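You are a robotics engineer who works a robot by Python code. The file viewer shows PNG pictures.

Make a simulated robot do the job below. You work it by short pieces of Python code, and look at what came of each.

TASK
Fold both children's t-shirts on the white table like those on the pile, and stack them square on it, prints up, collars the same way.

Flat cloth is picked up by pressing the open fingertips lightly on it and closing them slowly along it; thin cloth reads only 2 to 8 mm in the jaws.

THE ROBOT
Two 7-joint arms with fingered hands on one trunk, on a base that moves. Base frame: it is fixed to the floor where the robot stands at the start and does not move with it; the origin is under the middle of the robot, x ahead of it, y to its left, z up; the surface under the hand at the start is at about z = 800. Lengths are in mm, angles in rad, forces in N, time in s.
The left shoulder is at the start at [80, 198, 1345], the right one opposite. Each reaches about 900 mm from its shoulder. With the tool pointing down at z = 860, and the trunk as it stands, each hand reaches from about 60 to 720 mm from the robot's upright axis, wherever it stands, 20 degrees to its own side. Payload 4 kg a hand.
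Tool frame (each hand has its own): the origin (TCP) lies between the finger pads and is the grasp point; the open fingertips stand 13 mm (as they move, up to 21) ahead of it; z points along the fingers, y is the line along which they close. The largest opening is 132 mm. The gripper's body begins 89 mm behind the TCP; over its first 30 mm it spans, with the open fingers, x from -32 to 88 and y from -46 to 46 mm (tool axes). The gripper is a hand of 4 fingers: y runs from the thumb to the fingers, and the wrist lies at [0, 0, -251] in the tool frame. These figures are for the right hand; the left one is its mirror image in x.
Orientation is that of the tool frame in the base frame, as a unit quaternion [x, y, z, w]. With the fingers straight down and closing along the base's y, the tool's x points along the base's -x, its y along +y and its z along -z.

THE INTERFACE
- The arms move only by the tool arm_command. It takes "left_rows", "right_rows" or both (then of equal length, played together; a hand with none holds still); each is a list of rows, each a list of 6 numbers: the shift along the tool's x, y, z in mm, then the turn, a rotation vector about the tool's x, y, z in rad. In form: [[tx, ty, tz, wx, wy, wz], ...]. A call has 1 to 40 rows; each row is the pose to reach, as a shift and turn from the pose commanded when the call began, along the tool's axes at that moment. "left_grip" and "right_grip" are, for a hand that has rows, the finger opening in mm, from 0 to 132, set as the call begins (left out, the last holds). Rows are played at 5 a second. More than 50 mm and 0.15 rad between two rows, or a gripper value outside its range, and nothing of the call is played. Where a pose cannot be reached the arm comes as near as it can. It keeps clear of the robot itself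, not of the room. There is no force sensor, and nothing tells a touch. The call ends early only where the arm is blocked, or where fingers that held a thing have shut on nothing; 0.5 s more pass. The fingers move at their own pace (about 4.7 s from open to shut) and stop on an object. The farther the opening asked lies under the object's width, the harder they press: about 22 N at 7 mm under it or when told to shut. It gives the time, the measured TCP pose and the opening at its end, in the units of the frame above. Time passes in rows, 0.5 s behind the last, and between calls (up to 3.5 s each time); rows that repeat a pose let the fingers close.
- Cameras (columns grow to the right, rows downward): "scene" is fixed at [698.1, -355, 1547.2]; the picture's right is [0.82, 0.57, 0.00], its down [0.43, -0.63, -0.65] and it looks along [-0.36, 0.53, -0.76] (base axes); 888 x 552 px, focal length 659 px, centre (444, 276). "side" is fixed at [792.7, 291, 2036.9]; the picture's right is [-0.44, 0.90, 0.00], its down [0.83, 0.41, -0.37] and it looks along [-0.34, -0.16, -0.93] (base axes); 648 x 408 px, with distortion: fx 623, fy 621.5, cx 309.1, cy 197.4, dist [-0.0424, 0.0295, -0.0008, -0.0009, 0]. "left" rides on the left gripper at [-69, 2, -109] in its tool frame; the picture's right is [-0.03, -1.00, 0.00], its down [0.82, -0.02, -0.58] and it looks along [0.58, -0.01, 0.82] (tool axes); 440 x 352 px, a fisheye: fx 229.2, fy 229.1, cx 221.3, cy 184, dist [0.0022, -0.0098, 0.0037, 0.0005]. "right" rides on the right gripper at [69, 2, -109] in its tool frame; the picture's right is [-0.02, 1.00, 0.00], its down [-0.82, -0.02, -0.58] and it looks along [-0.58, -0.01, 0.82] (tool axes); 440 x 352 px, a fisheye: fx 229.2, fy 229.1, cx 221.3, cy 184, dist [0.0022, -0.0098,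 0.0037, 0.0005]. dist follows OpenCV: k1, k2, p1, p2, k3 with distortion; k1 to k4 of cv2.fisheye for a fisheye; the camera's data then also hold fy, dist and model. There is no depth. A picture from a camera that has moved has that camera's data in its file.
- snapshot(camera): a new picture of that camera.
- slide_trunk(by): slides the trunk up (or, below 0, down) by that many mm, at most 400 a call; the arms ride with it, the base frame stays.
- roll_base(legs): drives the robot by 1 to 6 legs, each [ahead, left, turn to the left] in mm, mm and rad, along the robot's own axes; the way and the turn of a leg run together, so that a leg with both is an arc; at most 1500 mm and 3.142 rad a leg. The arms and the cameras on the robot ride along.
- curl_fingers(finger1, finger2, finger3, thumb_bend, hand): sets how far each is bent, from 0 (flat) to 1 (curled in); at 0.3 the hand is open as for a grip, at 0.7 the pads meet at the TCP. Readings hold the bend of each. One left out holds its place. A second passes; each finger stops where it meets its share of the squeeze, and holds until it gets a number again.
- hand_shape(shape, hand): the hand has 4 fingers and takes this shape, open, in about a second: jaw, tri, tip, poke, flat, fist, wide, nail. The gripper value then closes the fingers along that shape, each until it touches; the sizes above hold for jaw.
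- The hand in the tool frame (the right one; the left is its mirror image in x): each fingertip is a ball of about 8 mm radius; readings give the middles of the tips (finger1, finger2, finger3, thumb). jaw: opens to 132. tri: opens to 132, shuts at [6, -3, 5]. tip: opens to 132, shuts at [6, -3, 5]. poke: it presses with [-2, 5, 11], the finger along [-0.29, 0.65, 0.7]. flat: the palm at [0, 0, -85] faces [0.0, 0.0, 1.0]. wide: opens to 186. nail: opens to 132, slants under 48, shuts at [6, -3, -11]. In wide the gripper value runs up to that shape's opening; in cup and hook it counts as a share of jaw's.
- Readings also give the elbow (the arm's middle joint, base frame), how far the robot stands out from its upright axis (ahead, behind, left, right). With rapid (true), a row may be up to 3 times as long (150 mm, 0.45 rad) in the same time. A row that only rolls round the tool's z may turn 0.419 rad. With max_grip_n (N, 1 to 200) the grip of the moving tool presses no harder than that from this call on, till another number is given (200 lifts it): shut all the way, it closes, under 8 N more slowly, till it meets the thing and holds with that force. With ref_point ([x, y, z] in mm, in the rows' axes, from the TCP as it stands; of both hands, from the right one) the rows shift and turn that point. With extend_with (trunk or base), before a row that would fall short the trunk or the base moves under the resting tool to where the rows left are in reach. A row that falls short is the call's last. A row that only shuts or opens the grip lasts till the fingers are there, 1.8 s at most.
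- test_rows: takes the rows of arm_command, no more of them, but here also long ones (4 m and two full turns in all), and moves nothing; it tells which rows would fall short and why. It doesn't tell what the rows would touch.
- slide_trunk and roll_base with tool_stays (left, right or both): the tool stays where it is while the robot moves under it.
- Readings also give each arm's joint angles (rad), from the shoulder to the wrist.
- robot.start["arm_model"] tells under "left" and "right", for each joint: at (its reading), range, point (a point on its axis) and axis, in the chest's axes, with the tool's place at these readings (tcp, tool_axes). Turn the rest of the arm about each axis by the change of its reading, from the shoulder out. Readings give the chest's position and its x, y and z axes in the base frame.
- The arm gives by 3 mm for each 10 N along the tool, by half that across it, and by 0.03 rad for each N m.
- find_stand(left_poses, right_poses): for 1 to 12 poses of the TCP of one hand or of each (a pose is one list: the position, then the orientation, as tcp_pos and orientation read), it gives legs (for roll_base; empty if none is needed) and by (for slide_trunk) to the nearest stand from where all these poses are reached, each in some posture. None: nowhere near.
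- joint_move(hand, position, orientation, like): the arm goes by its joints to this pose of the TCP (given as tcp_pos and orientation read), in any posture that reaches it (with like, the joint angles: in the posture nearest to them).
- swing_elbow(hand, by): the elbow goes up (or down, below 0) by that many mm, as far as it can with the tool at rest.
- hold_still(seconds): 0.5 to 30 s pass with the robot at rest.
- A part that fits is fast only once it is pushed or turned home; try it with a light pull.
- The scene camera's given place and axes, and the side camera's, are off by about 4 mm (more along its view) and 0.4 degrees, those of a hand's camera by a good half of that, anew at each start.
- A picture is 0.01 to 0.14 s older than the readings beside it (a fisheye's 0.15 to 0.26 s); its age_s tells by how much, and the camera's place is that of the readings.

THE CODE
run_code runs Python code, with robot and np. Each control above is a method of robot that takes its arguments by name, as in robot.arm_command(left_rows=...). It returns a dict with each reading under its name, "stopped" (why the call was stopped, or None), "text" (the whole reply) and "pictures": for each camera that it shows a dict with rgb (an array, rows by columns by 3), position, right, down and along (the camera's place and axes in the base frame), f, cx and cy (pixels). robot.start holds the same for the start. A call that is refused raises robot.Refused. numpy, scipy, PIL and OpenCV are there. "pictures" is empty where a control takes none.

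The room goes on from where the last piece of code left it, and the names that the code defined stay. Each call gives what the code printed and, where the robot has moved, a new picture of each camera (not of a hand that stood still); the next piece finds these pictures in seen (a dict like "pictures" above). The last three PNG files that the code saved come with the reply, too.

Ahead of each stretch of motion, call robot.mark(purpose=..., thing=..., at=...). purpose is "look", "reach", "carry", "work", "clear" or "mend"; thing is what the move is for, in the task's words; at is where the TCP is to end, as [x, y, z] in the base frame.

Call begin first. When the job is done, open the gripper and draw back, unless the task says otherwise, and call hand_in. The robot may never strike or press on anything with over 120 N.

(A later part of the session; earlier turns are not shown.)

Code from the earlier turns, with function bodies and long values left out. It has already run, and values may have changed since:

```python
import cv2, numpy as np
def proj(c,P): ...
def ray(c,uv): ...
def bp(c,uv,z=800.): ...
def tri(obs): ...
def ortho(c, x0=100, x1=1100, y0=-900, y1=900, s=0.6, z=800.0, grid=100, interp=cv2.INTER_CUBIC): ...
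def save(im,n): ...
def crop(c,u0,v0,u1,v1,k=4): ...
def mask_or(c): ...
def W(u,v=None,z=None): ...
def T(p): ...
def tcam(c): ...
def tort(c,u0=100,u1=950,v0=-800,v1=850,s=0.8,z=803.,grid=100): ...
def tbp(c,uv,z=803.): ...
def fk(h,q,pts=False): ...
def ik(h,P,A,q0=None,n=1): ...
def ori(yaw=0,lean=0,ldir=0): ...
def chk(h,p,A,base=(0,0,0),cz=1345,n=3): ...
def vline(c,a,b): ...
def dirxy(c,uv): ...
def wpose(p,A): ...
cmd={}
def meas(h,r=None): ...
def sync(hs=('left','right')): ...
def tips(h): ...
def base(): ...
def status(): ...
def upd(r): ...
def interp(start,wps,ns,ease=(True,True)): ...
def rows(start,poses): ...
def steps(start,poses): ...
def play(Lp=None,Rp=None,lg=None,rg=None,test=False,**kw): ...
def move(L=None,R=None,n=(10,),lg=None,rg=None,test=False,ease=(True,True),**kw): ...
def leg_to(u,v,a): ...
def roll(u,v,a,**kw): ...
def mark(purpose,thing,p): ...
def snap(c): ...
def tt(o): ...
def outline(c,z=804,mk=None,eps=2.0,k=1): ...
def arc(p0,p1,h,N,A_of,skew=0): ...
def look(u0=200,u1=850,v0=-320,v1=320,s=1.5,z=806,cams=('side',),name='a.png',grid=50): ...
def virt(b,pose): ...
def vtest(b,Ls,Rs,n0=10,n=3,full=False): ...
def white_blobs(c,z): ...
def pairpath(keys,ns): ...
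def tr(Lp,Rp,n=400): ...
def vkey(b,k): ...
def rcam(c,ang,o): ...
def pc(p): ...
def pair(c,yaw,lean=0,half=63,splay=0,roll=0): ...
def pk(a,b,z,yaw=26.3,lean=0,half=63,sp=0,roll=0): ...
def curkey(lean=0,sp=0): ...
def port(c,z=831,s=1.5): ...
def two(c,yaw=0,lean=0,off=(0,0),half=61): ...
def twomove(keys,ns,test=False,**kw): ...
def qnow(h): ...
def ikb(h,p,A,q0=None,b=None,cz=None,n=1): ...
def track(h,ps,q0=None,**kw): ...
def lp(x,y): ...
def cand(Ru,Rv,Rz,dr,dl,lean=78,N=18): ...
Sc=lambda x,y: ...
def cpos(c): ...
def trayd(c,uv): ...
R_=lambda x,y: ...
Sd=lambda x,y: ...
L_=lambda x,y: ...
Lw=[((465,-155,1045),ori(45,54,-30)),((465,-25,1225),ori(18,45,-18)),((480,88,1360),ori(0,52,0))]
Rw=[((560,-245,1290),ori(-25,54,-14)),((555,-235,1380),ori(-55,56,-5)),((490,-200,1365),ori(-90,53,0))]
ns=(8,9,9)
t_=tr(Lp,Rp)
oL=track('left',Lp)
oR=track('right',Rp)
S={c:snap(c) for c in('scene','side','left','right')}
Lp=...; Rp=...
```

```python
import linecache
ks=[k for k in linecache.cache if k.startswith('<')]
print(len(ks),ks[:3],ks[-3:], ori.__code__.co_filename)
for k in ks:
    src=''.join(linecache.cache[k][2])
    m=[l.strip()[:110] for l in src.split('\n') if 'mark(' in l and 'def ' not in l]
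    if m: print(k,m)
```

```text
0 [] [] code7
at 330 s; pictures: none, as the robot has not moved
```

```python
ks=[k for k in linecache.cache if k.startswith('code')]
print(len(ks))
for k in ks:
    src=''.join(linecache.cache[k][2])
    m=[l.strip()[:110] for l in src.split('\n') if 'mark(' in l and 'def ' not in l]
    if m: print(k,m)
```

```text
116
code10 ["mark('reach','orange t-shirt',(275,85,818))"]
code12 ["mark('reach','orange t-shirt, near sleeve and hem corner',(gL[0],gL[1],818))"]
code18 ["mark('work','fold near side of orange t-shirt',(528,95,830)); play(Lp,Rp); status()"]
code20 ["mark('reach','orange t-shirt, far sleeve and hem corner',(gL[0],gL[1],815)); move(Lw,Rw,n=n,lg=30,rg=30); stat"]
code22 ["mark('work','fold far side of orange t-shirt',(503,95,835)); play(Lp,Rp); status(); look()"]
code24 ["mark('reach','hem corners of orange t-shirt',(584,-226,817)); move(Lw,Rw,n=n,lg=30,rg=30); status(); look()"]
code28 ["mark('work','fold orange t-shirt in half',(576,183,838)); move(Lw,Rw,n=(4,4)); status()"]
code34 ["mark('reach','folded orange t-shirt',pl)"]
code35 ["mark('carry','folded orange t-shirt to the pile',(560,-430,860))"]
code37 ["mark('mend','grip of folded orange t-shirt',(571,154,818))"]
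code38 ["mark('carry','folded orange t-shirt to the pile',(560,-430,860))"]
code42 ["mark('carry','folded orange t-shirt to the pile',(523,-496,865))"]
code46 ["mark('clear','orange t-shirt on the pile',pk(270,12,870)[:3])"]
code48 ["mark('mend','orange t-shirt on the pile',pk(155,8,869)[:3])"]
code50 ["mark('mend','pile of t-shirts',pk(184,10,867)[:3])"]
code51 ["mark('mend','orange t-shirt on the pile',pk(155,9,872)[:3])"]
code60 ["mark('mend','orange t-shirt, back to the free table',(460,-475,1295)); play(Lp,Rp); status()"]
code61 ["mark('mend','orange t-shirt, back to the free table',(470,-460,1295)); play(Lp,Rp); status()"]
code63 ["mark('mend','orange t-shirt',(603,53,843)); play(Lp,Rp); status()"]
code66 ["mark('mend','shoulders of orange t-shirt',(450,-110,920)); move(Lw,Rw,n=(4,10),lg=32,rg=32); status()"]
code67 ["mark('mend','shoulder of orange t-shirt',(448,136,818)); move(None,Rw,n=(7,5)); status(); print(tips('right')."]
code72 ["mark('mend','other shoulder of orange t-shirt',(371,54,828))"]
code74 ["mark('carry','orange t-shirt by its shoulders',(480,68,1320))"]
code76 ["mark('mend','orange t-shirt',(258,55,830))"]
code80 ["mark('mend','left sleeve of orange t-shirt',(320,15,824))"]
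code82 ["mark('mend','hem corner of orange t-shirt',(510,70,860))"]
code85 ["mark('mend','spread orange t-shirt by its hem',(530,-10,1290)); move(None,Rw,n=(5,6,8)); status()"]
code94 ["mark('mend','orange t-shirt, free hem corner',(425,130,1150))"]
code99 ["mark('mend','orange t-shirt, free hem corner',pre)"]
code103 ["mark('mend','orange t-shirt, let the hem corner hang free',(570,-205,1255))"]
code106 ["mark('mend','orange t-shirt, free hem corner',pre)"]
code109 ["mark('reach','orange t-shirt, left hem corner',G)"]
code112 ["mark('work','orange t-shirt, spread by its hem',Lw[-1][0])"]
at 330 s; pictures: none, as the robot has not moved
```

```python
CV=-47.
def hem(u,z,lean,sep=306,c=None):
    c=CV if c is None else c
    AL=ori(0,lean,0); AR=ori(-90,lean,0)
    pl=np.array([u,c+sep/2-12,z]); pr=np.array([u,c-sep/2-12,z])+18*AR[:,0]*0.6
    return (pl,AL),(pr,AR)
def seq(keys,ns,b=None):
    ps=[hem(*k) for k in keys]
    if b is not None: ps=[(virt(b,l),virt(b,r)) for l,r in ps]
    return interp(cmd['left'],[p[0] for p in ps],ns),interp(cmd['right'],[p[1] for p in ps],ns)
print(hem(480,1360,52))
b=(-175,-47,0)
for u0 in(225,240):
    Lp,Rp=seq([(u0,1305,50),(u0+40,1240,45),(390,1120,34),(505,1010,22)],(6,3,5,5),b); print(u0,tr(Lp,Rp),steps(cmd['left'],Lp))
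```

```text
((array([ 480.,   94., 1360.]), array([[ 0.        , -0.61566148,  0.78801075],
       [-1.        ,  0.        ,  0.        ],
       [ 0.        , -0.78801075, -0.61566148]])), (array([ 473.35085607, -212.        , 1351.48948386]), array([[-6.15661475e-01, -1.36704309e-16,  7.88010754e-01],
       [-2.22044605e-16,  1.00000000e+00,  0.00000000e+00],
       [-7.88010754e-01, -1.74973536e-16, -6.15661475e-01]])))
225 every row is in reach (np.float64(40.593080864230984), 0.05312250593473027)
240 every row is in reach (np.float64(40.50821641971893), 0.05312250593473027)
at 334 s; pictures: scene, side
```

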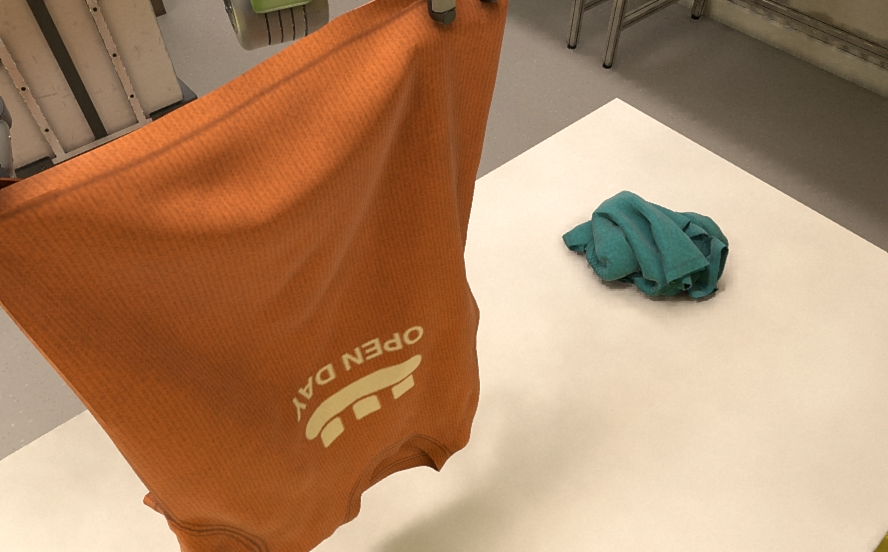

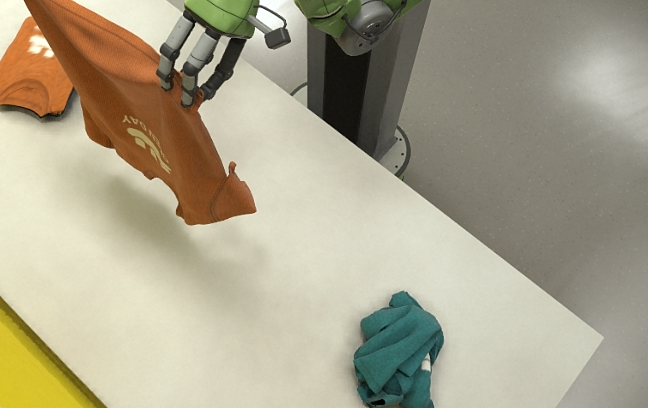

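```python
mark('carry','orange t-shirt, lay it flat back up',(715,94,822))
roll(-175,-47,0); status()
Lp,Rp=seq([(232,1325,51)],(7,)); t_=tr(Lp,Rp); print(t_)
if 'short' not in t_: play(Lp,Rp); status()
```

```text
t 336.1 stopped None base [-1.70302e+02 -4.86950e+01 -2.00000e-03] chest z 1429.1
left [ 314.3   87.  1361.3] err [0. 0. 0.] 0.0 grip 0.0 tipz [1350.6 1349.5 1361.5 1362.3] q [-0.28 -0.44  1.54  1.77  1.88  2.56 -0.95]
right [ 322.4 -199.8 1366.1] err [0. 0. 0.] 0.0 grip 0.0 tipz [1348.1 1377.4 1377.4 1347.5] q [-0.23 -0.19  1.29  1.88  1.61  2.88  0.3 ]
every row is in reach
t 338.8 stopped None base [-1.70083e+02 -4.87400e+01 -2.00000e-03] chest z 1424.7
left [ 234.8   94.5 1323.7] err [ 2.8  0.5 -1.3] 0.003 grip 0.0 tipz [1313.1 1311.8 1323.6 1324.6] q [-0.4  -0.8   1.48  2.16  1.73  2.6  -0.94]
right [ 228.4 -212.1 1315.8] err [ 3.2 -0.1 -0.8] 0.002 grip 0.0 tipz [1298.  1326.6 1326.5 1297.4] q [-0.29 -0.81  1.42  2.24  1.84  2.6   0.59]
at 339 s; pictures: scene, right, left, side
```

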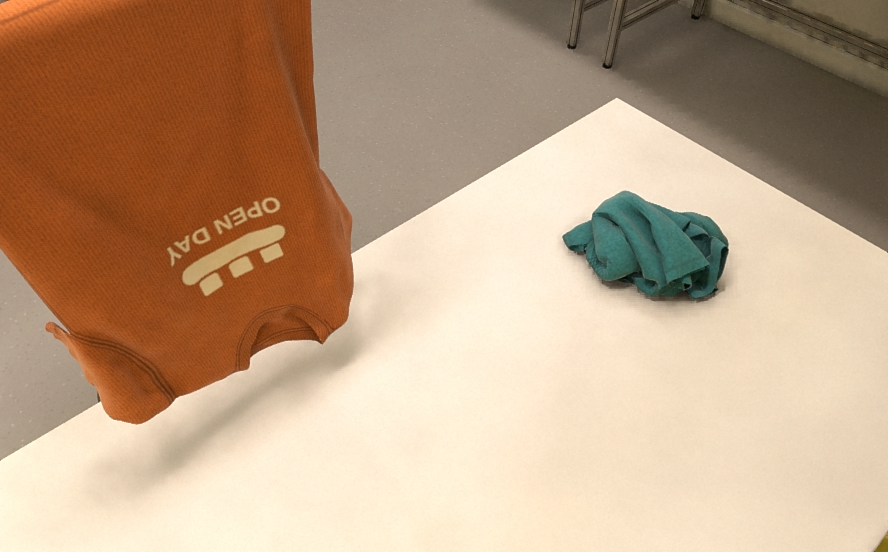

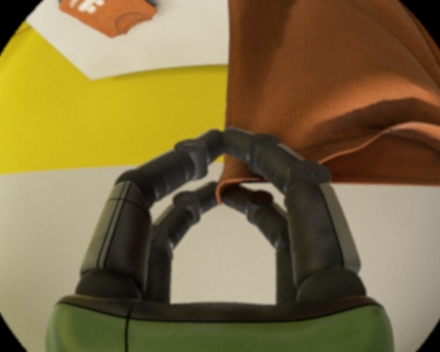

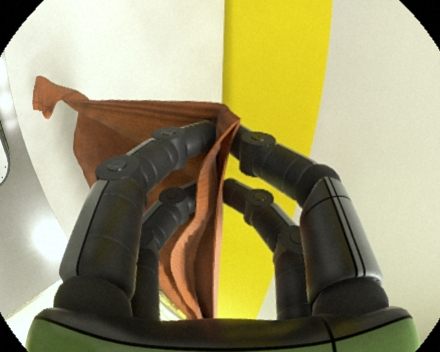

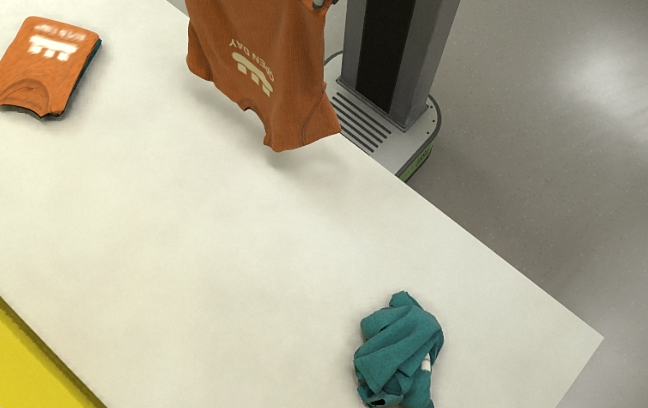

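```python
S={c:snap(c) for c in('scene','side')}
save(crop(S['scene'],20,150,400,450,3),'a.png'); save(crop(S['side'],170,20,360,180,6),'b.png')
```

```text
at 343 s; pictures: a.png, b.png
```

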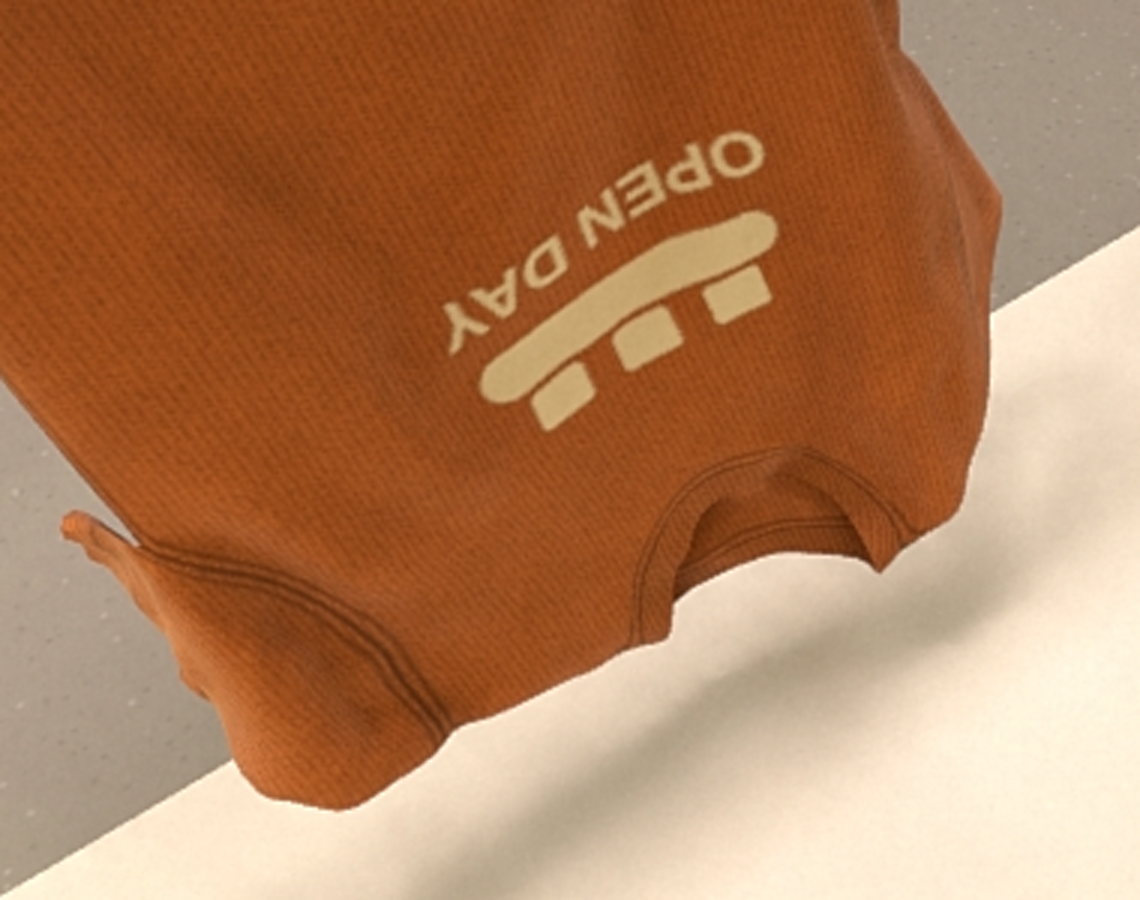

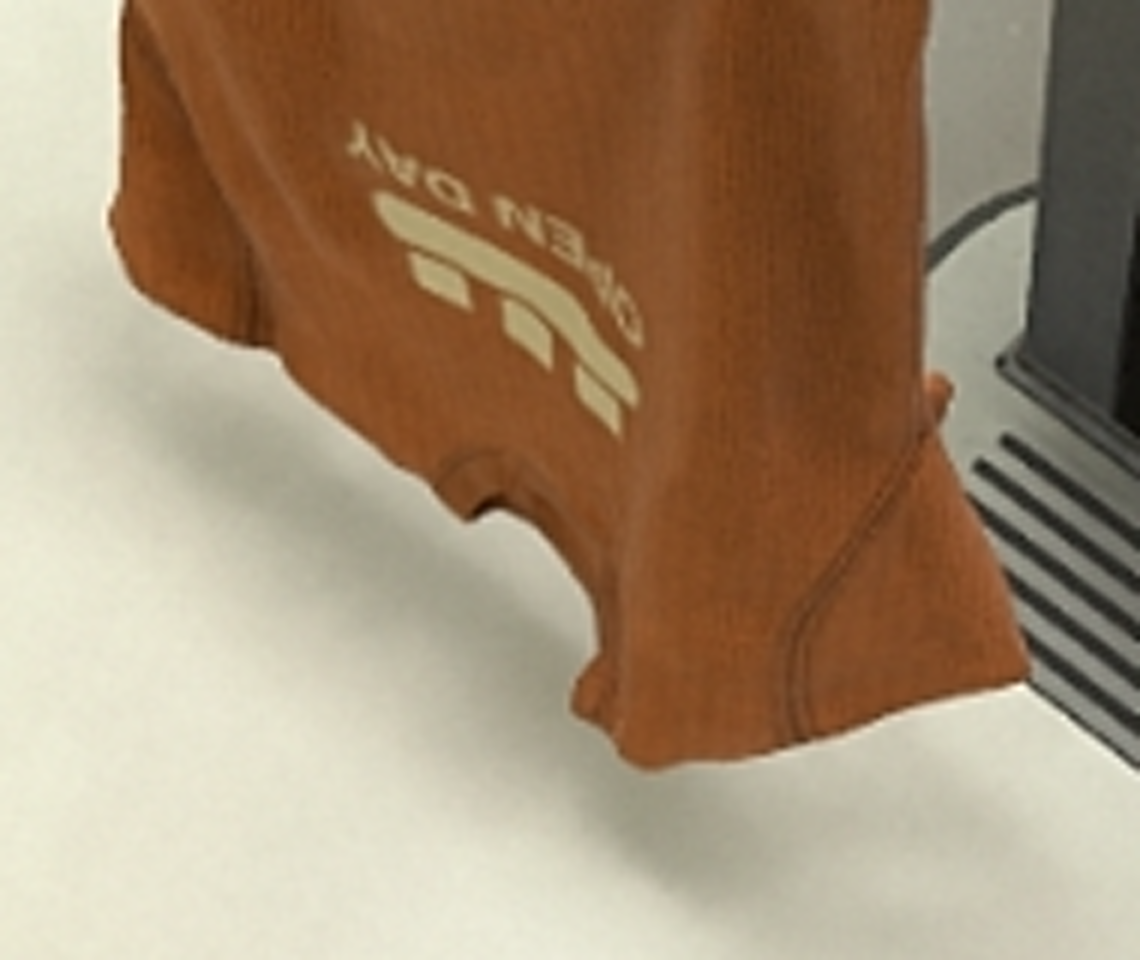

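```python
Sc=lambda x,y:(S['scene'],(20+x/3-.33,150+y/3-.33)); Sd=lambda x,y:(S['side'],(170+x/6-.4,20+y/6-.4))
print('L tip',tt([Sc(882,572),Sd(575,708)]),'R tip',tt([Sc(668,637),Sd(470,520)]),'R arm',tt([Sc(447,735),Sd(258,347)]),'L cuff',tt([Sc(1000,200),Sd(1028,675)]))
```

```text
L tip (array([296.9,  18.7, 864.4]), [array([-3.2, -2. ]), array([-0.5,  2.2])]) R tip (array([262.8, -64.4, 857.6]), [array([-3.1, -1.8]), array([-0.3,  2. ])]) R arm (array([ 272.8, -154.5,  892.3]), [array([-3.1, -1.6]), array([-0.2,  1.8])]) L cuff (array([210.8, 150.5, 932.2]), [array([-2.3, -1.6]), array([-0.3,  1.8])])
at 343 s; pictures: none, as the robot has not moved
```

```python
Lp,Rp=seq([(226,1275,48),(285,1222,43),(400,1140,35),(520,1050,25)],(4,4,5,6)); t_=tr(Lp,Rp); print(t_,steps(cmd['left'],Lp))
if 'short' not in t_: play(Lp,Rp); status(); look(150,800,-400,300,1.3,806,('side','scene'))
```

```text
every row is in reach (np.float64(31.79771769131218), 0.03674686374367706)
t 350.5 stopped None base [-1.70083e+02 -4.87400e+01 -2.00000e-03] chest z 1423.1
left [ 522.5   94.7 1048. ] err [ 2.5  0.7 -2. ] 0.003 grip 0.0 tipz [1039.  1037.9 1043.5 1044.7] q [-0.1   0.38  0.44  1.19  2.48  1.92 -0.52]
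right [ 513.6 -212.4 1043.2] err [ 3.4 -0.4 -2.2] 0.006 grip 0.0 tipz [1030.2 1046.  1045.9 1029.6] q [-0.07  0.34  0.48  1.19  2.49  1.92  1.01]
at 351 s; pictures: scene, right, left, side, a.png
```

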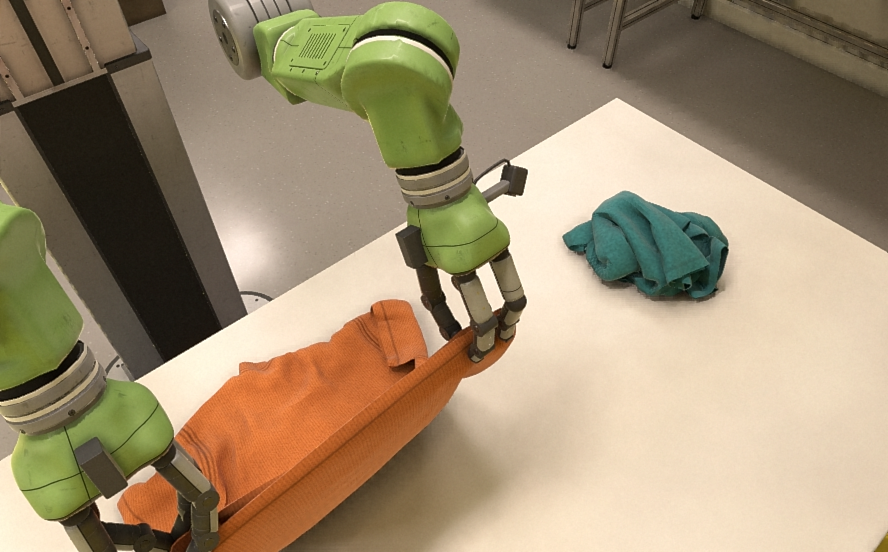

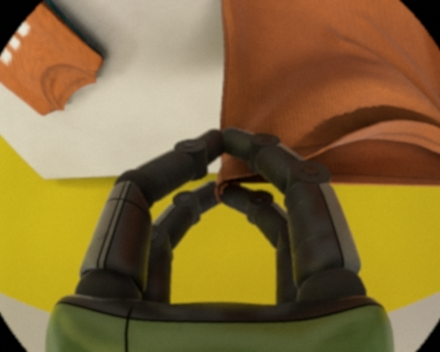

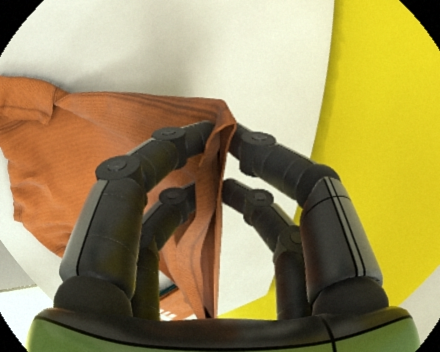

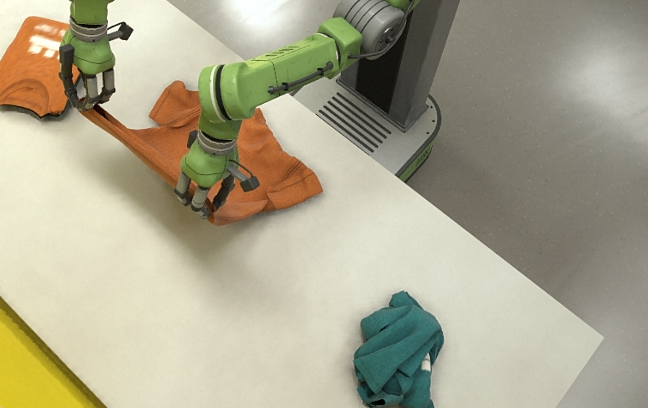

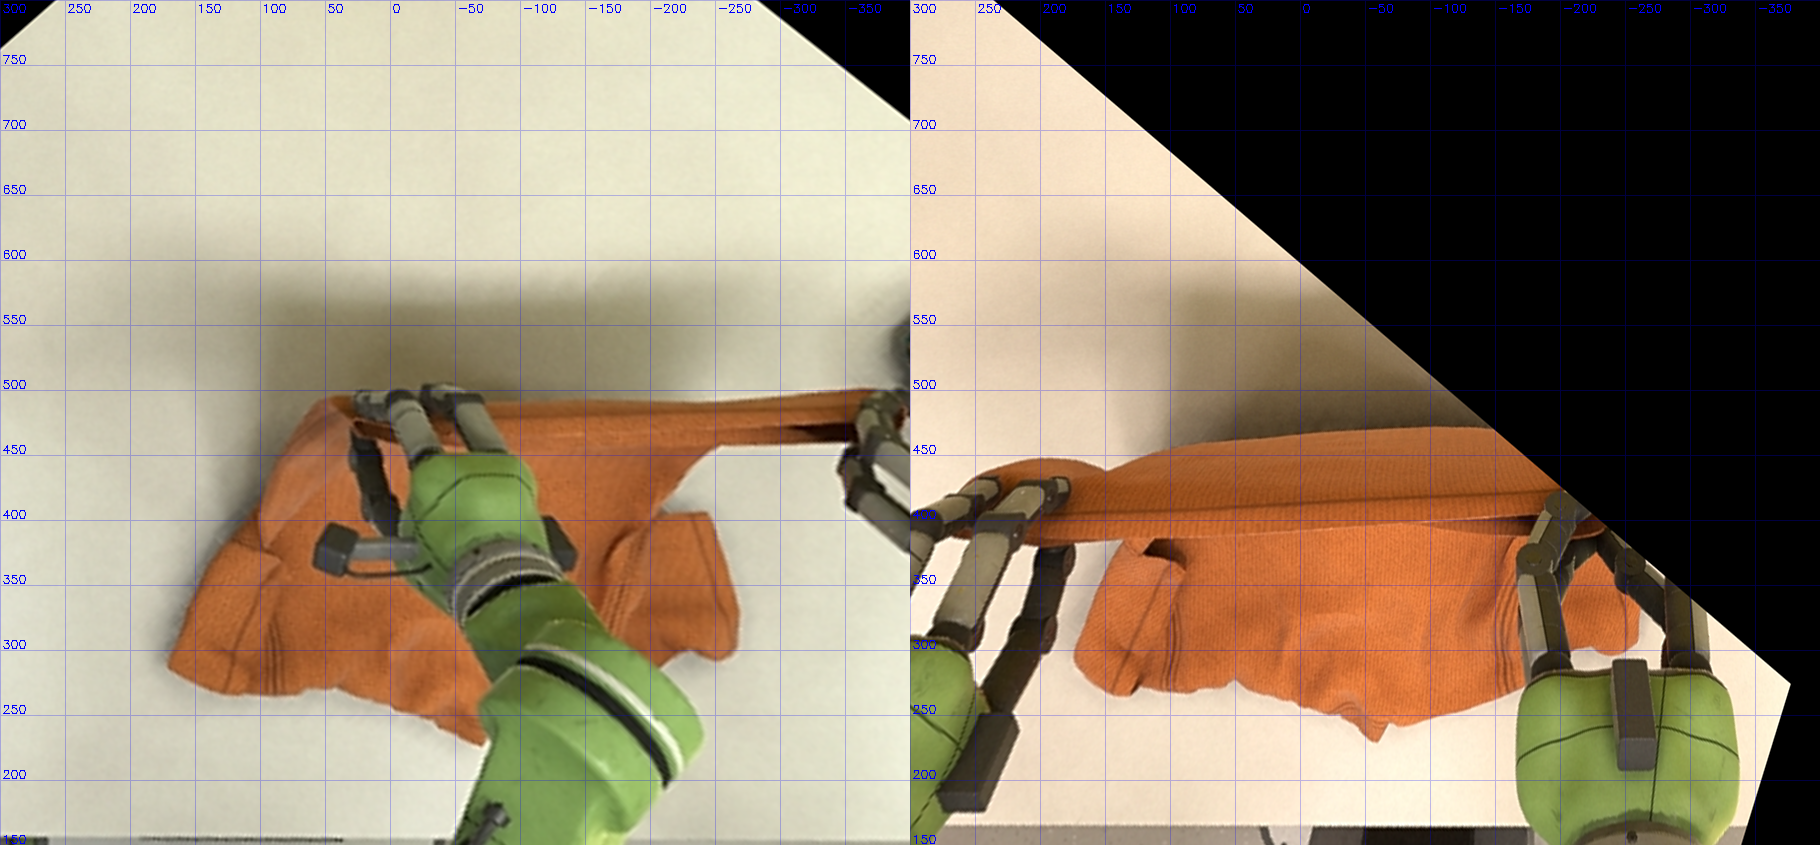

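```python
keep=dict(cmd)
roll(92,-47,0,tool_stays='both'); status()
Lp,Rp=seq([(620,965,14),(700,880,5),(738,828,0)],(5,5,5)); t_=tr(Lp,Rp); print(t_,steps(cmd['left'],Lp))
if 'short' not in t_: play(Lp,Rp); status(); look(150,850,-400,300,1.3,806,('side','scene'))
```

```text
t 360.2 stopped None base [ 9.4169e+01 -4.7199e+01  1.0000e-03] chest z 1423.1
left [ 522.9   94.4 1047.7] err [0. 0. 0.] 0.0 grip 0.0 tipz [1038.7 1037.6 1043.2 1044.4] q [-0.22 -0.53  0.72  2.03  2.24  2.24 -0.62]
right [ 513.4 -212.3 1044.3] err [0. 0. 0.] 0.0 grip 0.0 tipz [1031.3 1048.4 1045.4 1030.7] q [-0.15 -0.58  0.72  2.06  2.3   2.22  0.9 ]
left hand would fall short: row 14, 15 (row 14: the arm is stretched; short by 6.0 mm and 0.0 rad | right hand would fall short: row 15 (row 15: the arm is stretched; short by 4.0 mm and 0.0 rad (np.float64(31.11370711419815), 0.046506281507842154)
at 360 s; pictures: scene, side
```

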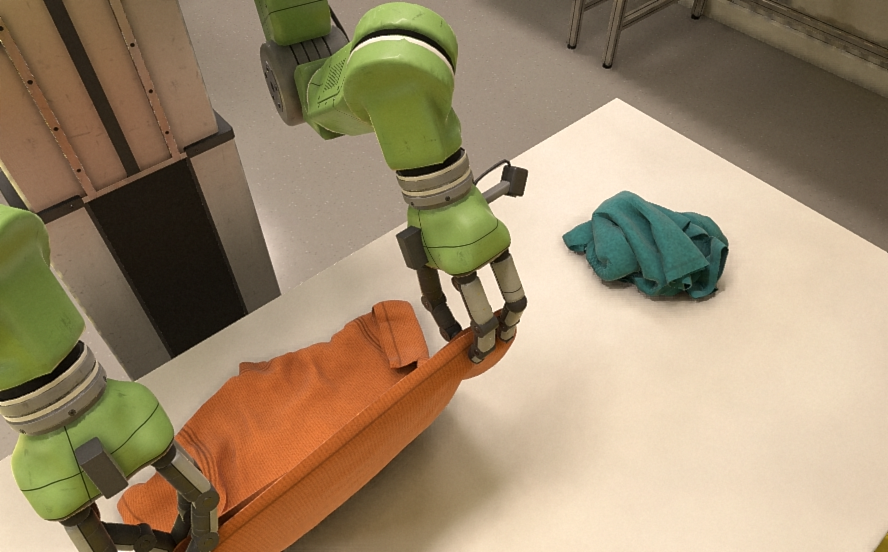

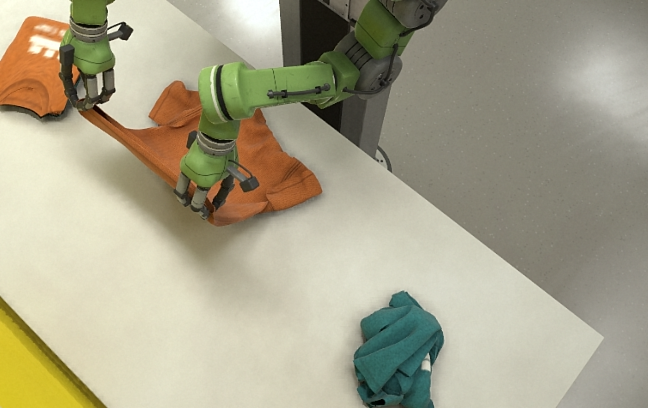

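```python
Lp,Rp=seq([(570,1035,20)],(3,)); play(Lp,Rp)
upd(robot.slide_trunk(by=-70)); sync(); status()
Lp,Rp=seq([(640,940,12),(705,875,4),(738,828,0)],(3,4,5)); t_=tr(Lp,Rp); print(t_,steps(cmd['left'],Lp))
if 'short' not in t_: play(Lp,Rp); status(); look(150,850,-400,300,1.3,806,('side','scene'))
```

```text
t 366.5 stopped None base [ 9.4143e+01 -4.7102e+01  1.0000e-03] chest z 1353.6
left [570.1  93.5 965.2] err [0. 0. 0.] 0.0 grip 0.0 tipz [956.7 955.7 960.2 961.1] q [-0.18 -0.35  0.75  1.78  2.22  2.32 -0.7 ]
right [ 560.3 -212.2  962.2] err [0. 0. 0.] 0.0 grip 0.0 tipz [950.3 963.3 962.3 949.8] q [-0.12 -0.39  0.76  1.82  2.25  2.31  0.82]
every row is in reach (np.float64(29.283710727806234), 0.05624729220995039)
t 369.8 stopped None base [ 9.4046e+01 -4.7128e+01  1.0000e-03] chest z 1353.5
left [738.3  94.2 828.1] err [0.3 0.2 0.1] 0.008 grip 0.0 tipz [822.3 821.6 821.2 821.4] q [-0.09  0.72  0.12  0.66  2.58  1.79 -0.47]
right [ 727.5 -212.5  827.4] err [ 0.3 -0.5 -0.6] 0.004 grip 0.0 tipz [821.2 823.6 820.3 820.8] q [-0.06  0.64  0.17  0.73  2.56  1.85  1.05]
at 370 s; pictures: scene, right, left, side, a.png
```

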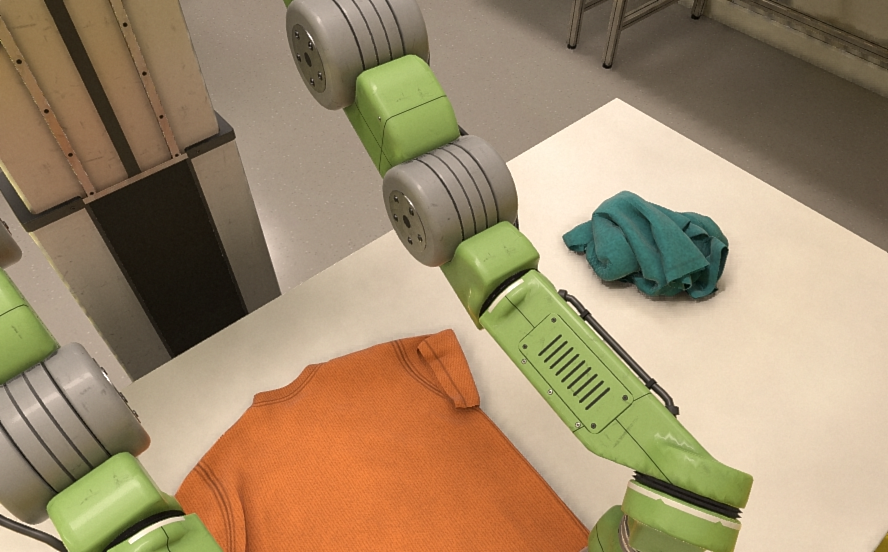

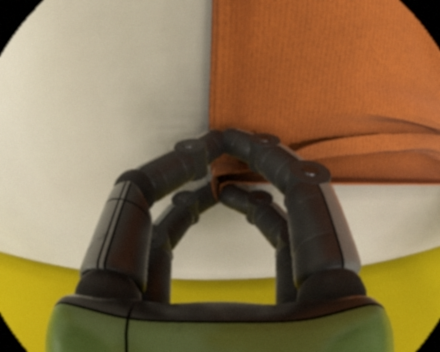

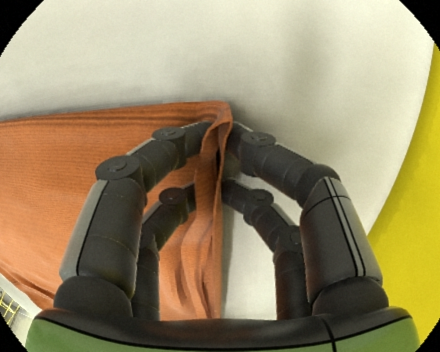

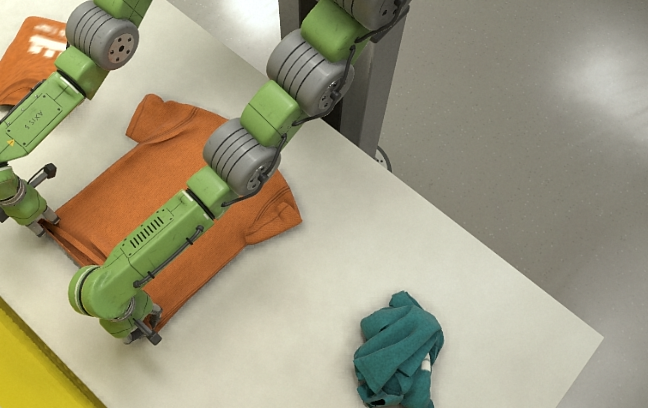

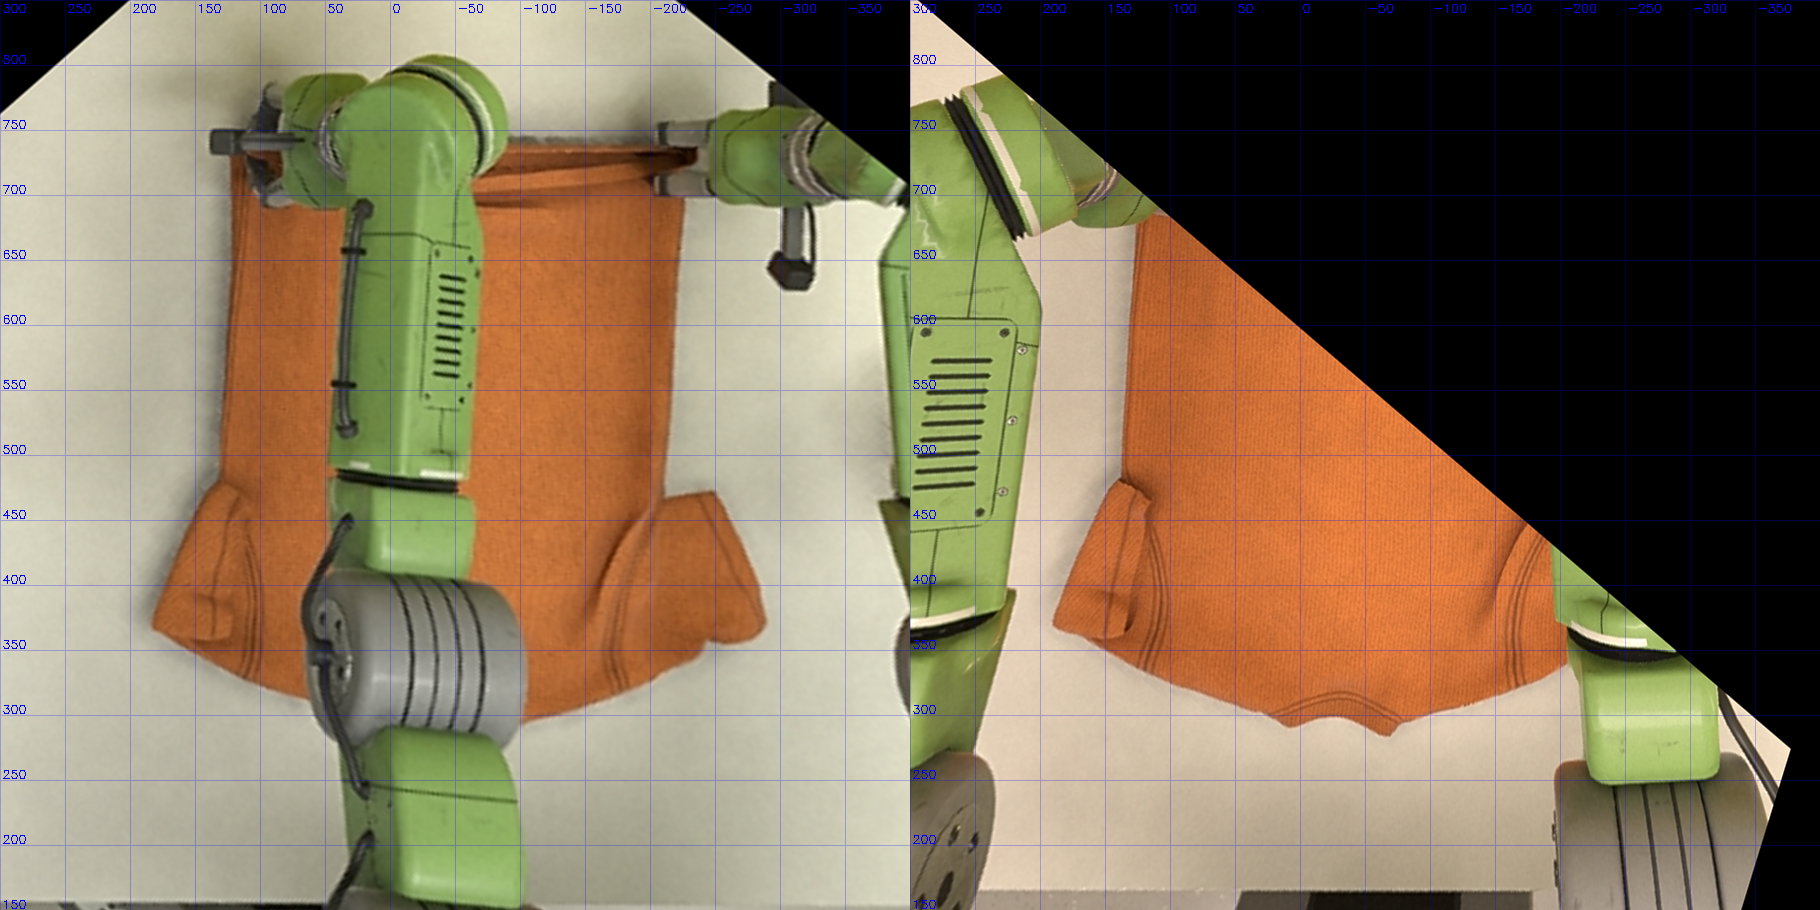

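```python
Lw=[((745,94,822),ori(0)),((760,95,821),ori(0)),((792,97,822),ori(0,4,0))]
Rw=[((732,-213,822),ori(-90)),((742,-216,821),ori(-90)),((788,-218,822),ori(-90,4,0))]
Lp=interp(cmd['left'],Lw,(2,4,4)); Rp=interp(cmd['right'],Rw,(2,4,4))
Lp2=interp(Lp[-1],[((780,120,875),ori(-10,4,0)),((560,270,915),ori(-60))],(3,8)); Rp2=interp(Rp[-1],[((775,-235,875),ori(-90,4,0)),((540,-320,905),ori(-85))],(3,8))
t_=tr(Lp+Lp2,Rp+Rp2); print(t_,steps(cmd['left'],Lp+Lp2),steps(cmd['right'],Rp+Rp2))
if 'short' not in t_:
    mark('clear','orange t-shirt, hem',(560,270,915))
    play(Lp+Lp2,Rp+Rp2,lg=30,rg=30); status(); look(250,850,-350,280,1.5,805,('side','scene'))
```

```text
left hand would fall short: row 7, 8, 9, 10, 11 (row 7: the arm is stretched; short by 10.0 mm and 0.0 rad | right hand would fall short: row 9, 10 (row 9: the arm is stretched; short by 12.0 mm and 0.017 rad (np.float64(45.879599934852436), 0.14501509641425914) (np.float64(43.186195584323364), 0.023836120168450995)
at 374 s; pictures: scene, side
```

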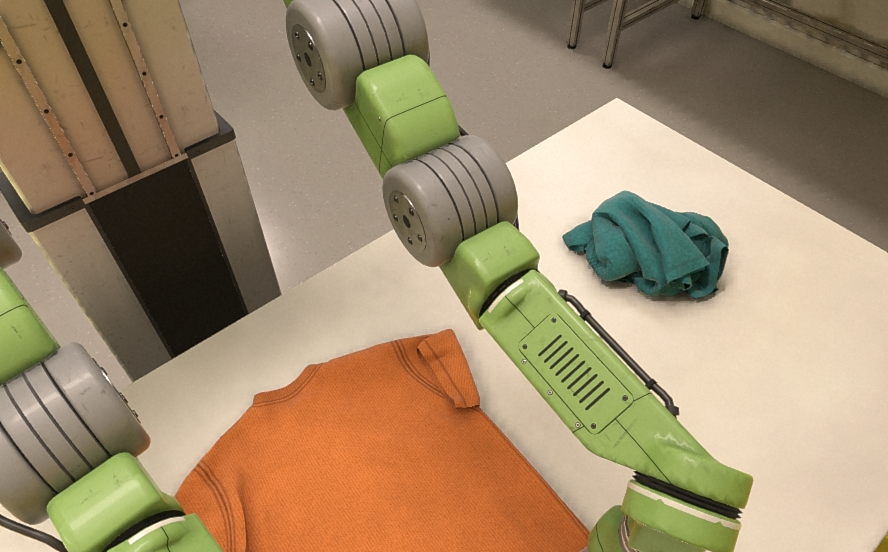

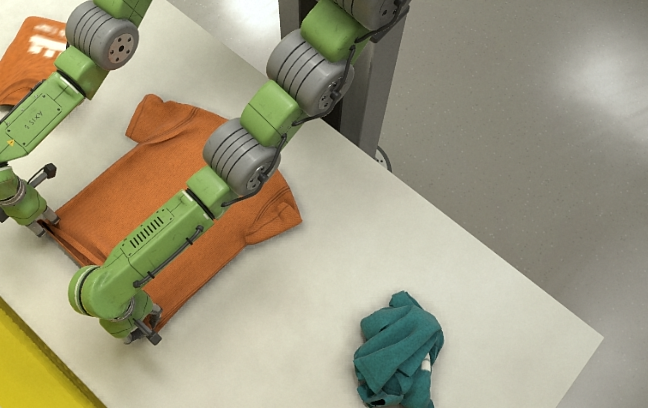

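```python
Lw=[((745,94,822.5),ori(0,2,0)),((760,95,823),ori(0,7,0)),((790,97,826),ori(0,15,0))]
Rw=[((732,-213,822.5),ori(-90,1,0)),((742,-216,822),ori(-90,4,0)),((786,-218,824.5),ori(-90,13,0))]
Lp=interp(cmd['left'],Lw,(2,4,4)); Rp=interp(cmd['right'],Rw,(2,4,4))
Lp2=interp(Lp[-1],[((778,120,875),ori(-10,12,0)),((540,260,915),ori(-65))],(3,10)); Rp2=interp(Rp[-1],[((772,-235,875),ori(-90,10,0)),((520,-320,905),ori(-85))],(3,10))
t_=tr(Lp+Lp2,Rp+Rp2); print(t_,steps(cmd['left'],Lp+Lp2),steps(cmd['right'],Rp+Rp2))
if 'short' not in t_:
    mark('clear','orange t-shirt, hem',(540,260,915))
    play(Lp+Lp2,Rp+Rp2,lg=30,rg=30); status(); look(250,850,-350,280,1.5,805,('side','scene'))
```

```text
every row is in reach (np.float64(38.028441977179085), 0.12933232579657347) (np.float64(36.69088103761745), 0.050935803831216604)
t 383.0 stopped None base [ 9.4046e+01 -4.7128e+01  1.0000e-03] chest z 1353.5
left [540.8 261.1 915.8] err [0.8 1.1 0.8] 0.004 grip 30.4 tipz [910.6 911.3 910.7 910.3] q [ 0.3  -0.33  1.04  1.23  2.14  2.52 -2.44]
right [ 519.  -319.4  904.9] err [-1.   0.6 -0.1] 0.002 grip 30.7 tipz [900.  899.7 899.5 900.4] q [ 0.21 -0.36  0.9   1.44  2.08  2.6   0.21]
at 383 s; pictures: scene, right, left, side, a.png
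```

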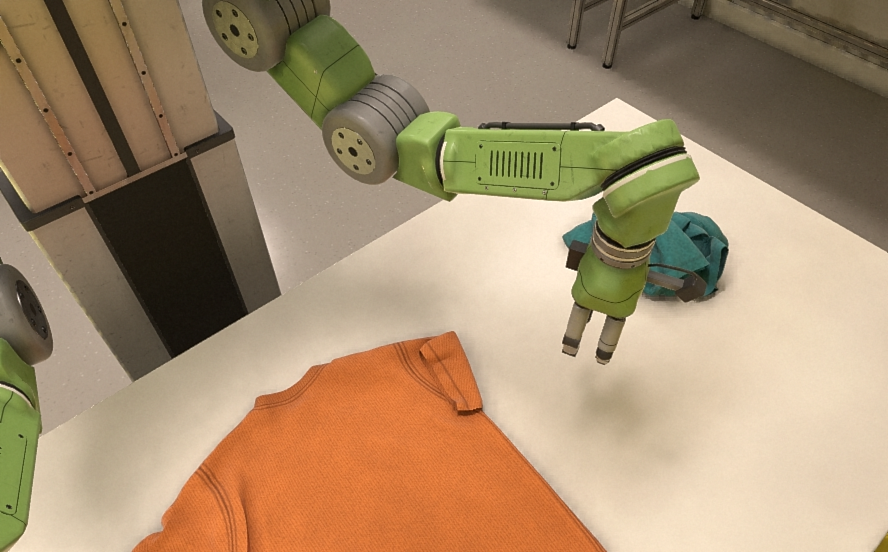

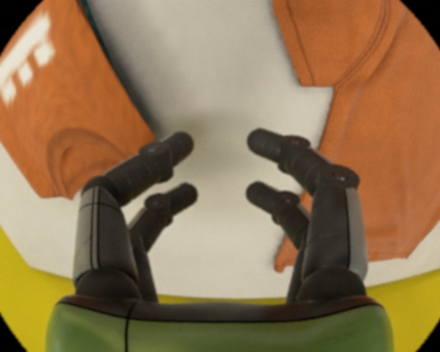

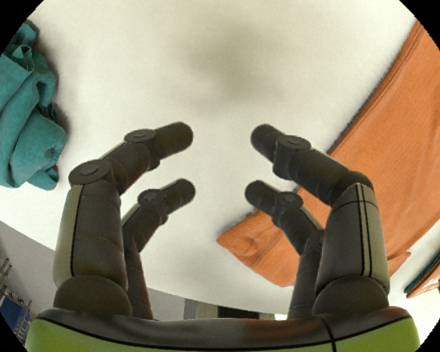

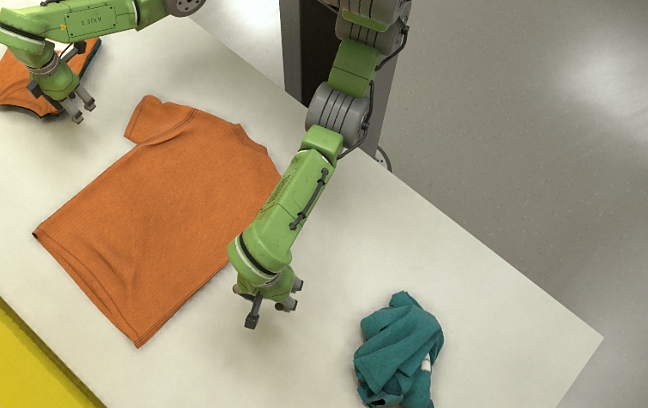

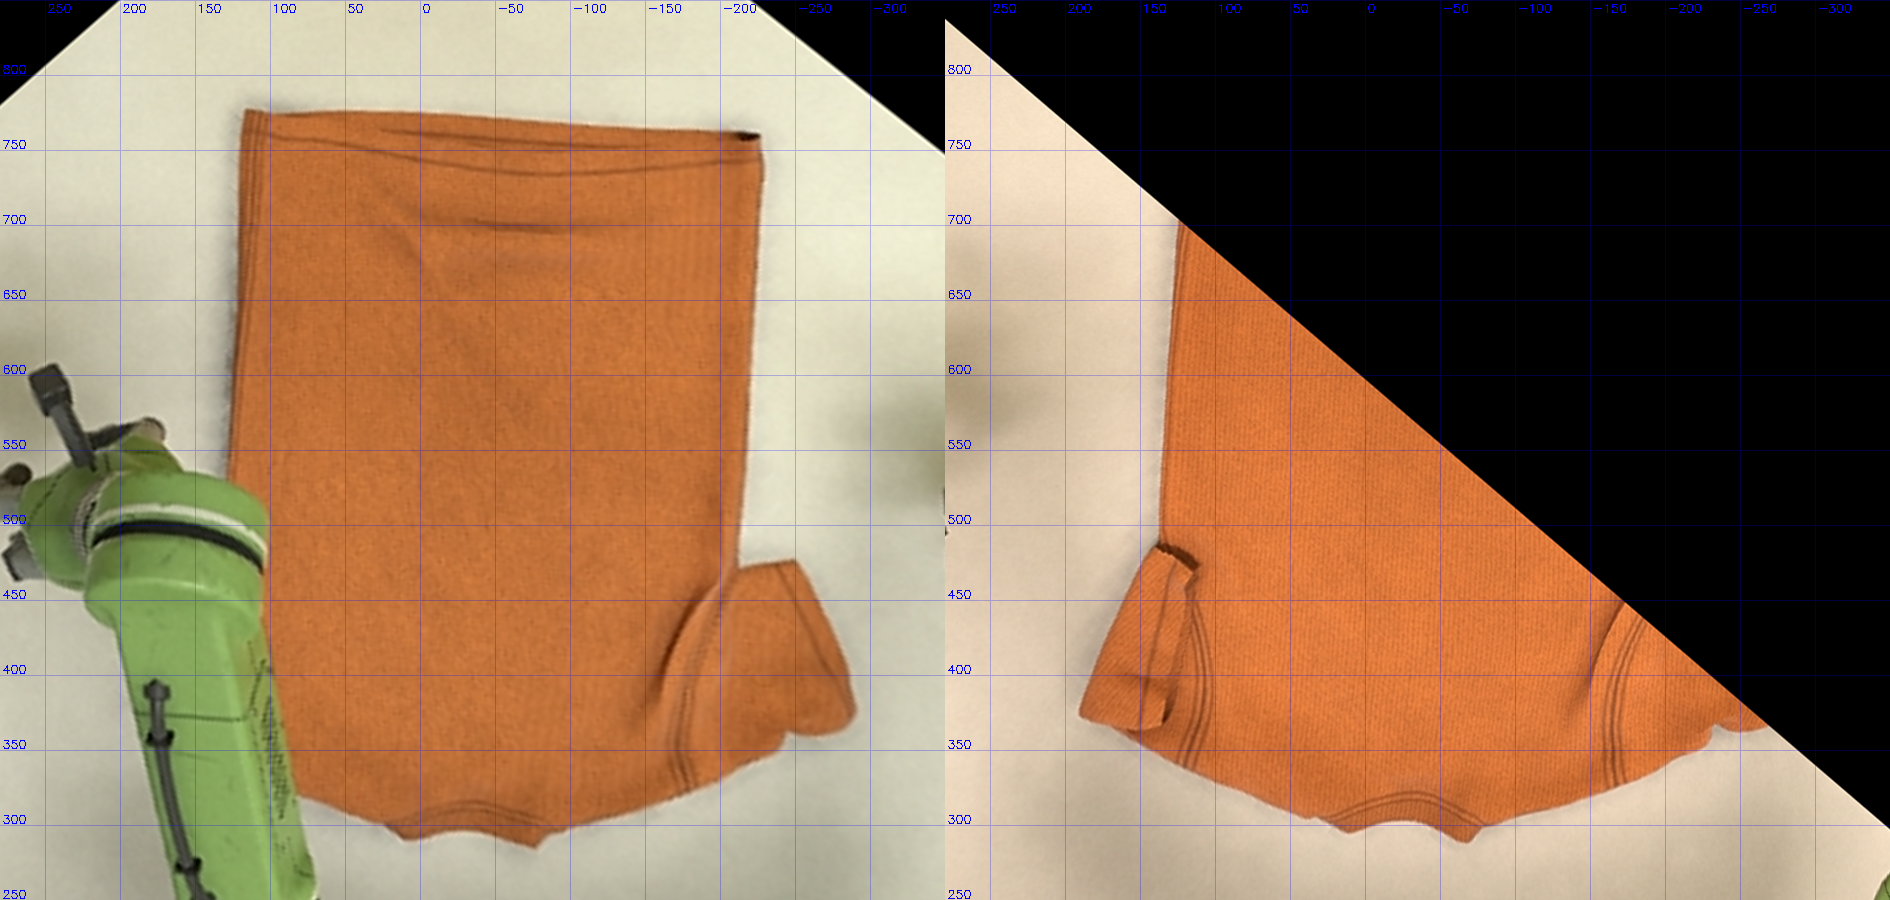

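```python
Lw=[((415,150,868),ori(-100))]; Rw=[((428,-252,862),ori(-70))]
Lp=interp(cmd['left'],Lw,(8,)); Rp=interp(cmd['right'],Rw,(8,)); t_=tr(Lp,Rp); print(t_)
if 'short' not in t_:
    mark('reach','orange t-shirt, cuffs',(415,140,818)); play(Lp,Rp); status()
    S={c:snap(c) for c in('scene','side','left','right')}
    save(np.hstack([crop(S['left'],110,60,330,320,4),crop(S['right'],110,60,330,320,4)]),'a.png'); save(crop(S['scene'],385,315,505,430,8),'b.png')
```

```text
every row is in reach
t 385.8 stopped None base [ 9.4046e+01 -4.7128e+01  1.0000e-03] chest z 1350.5
left [415.6 150.7 868.2] err [0.6 0.7 0.2] 0.007 grip 30.4 tipz [862.9 863.8 863.2 862.6] q [ 0.01 -0.81  0.95  1.7   2.27  2.34 -2.62]
right [ 427.6 -251.4  861.5] err [-0.4  0.6 -0.5] 0.009 grip 30.7 tipz [856.4 856.2 856.2 857.1] q [ 0.01 -0.68  0.81  1.74  2.24  2.38  0.32]
at 386 s; pictures: scene, right, left, side, a.png, b.png
```

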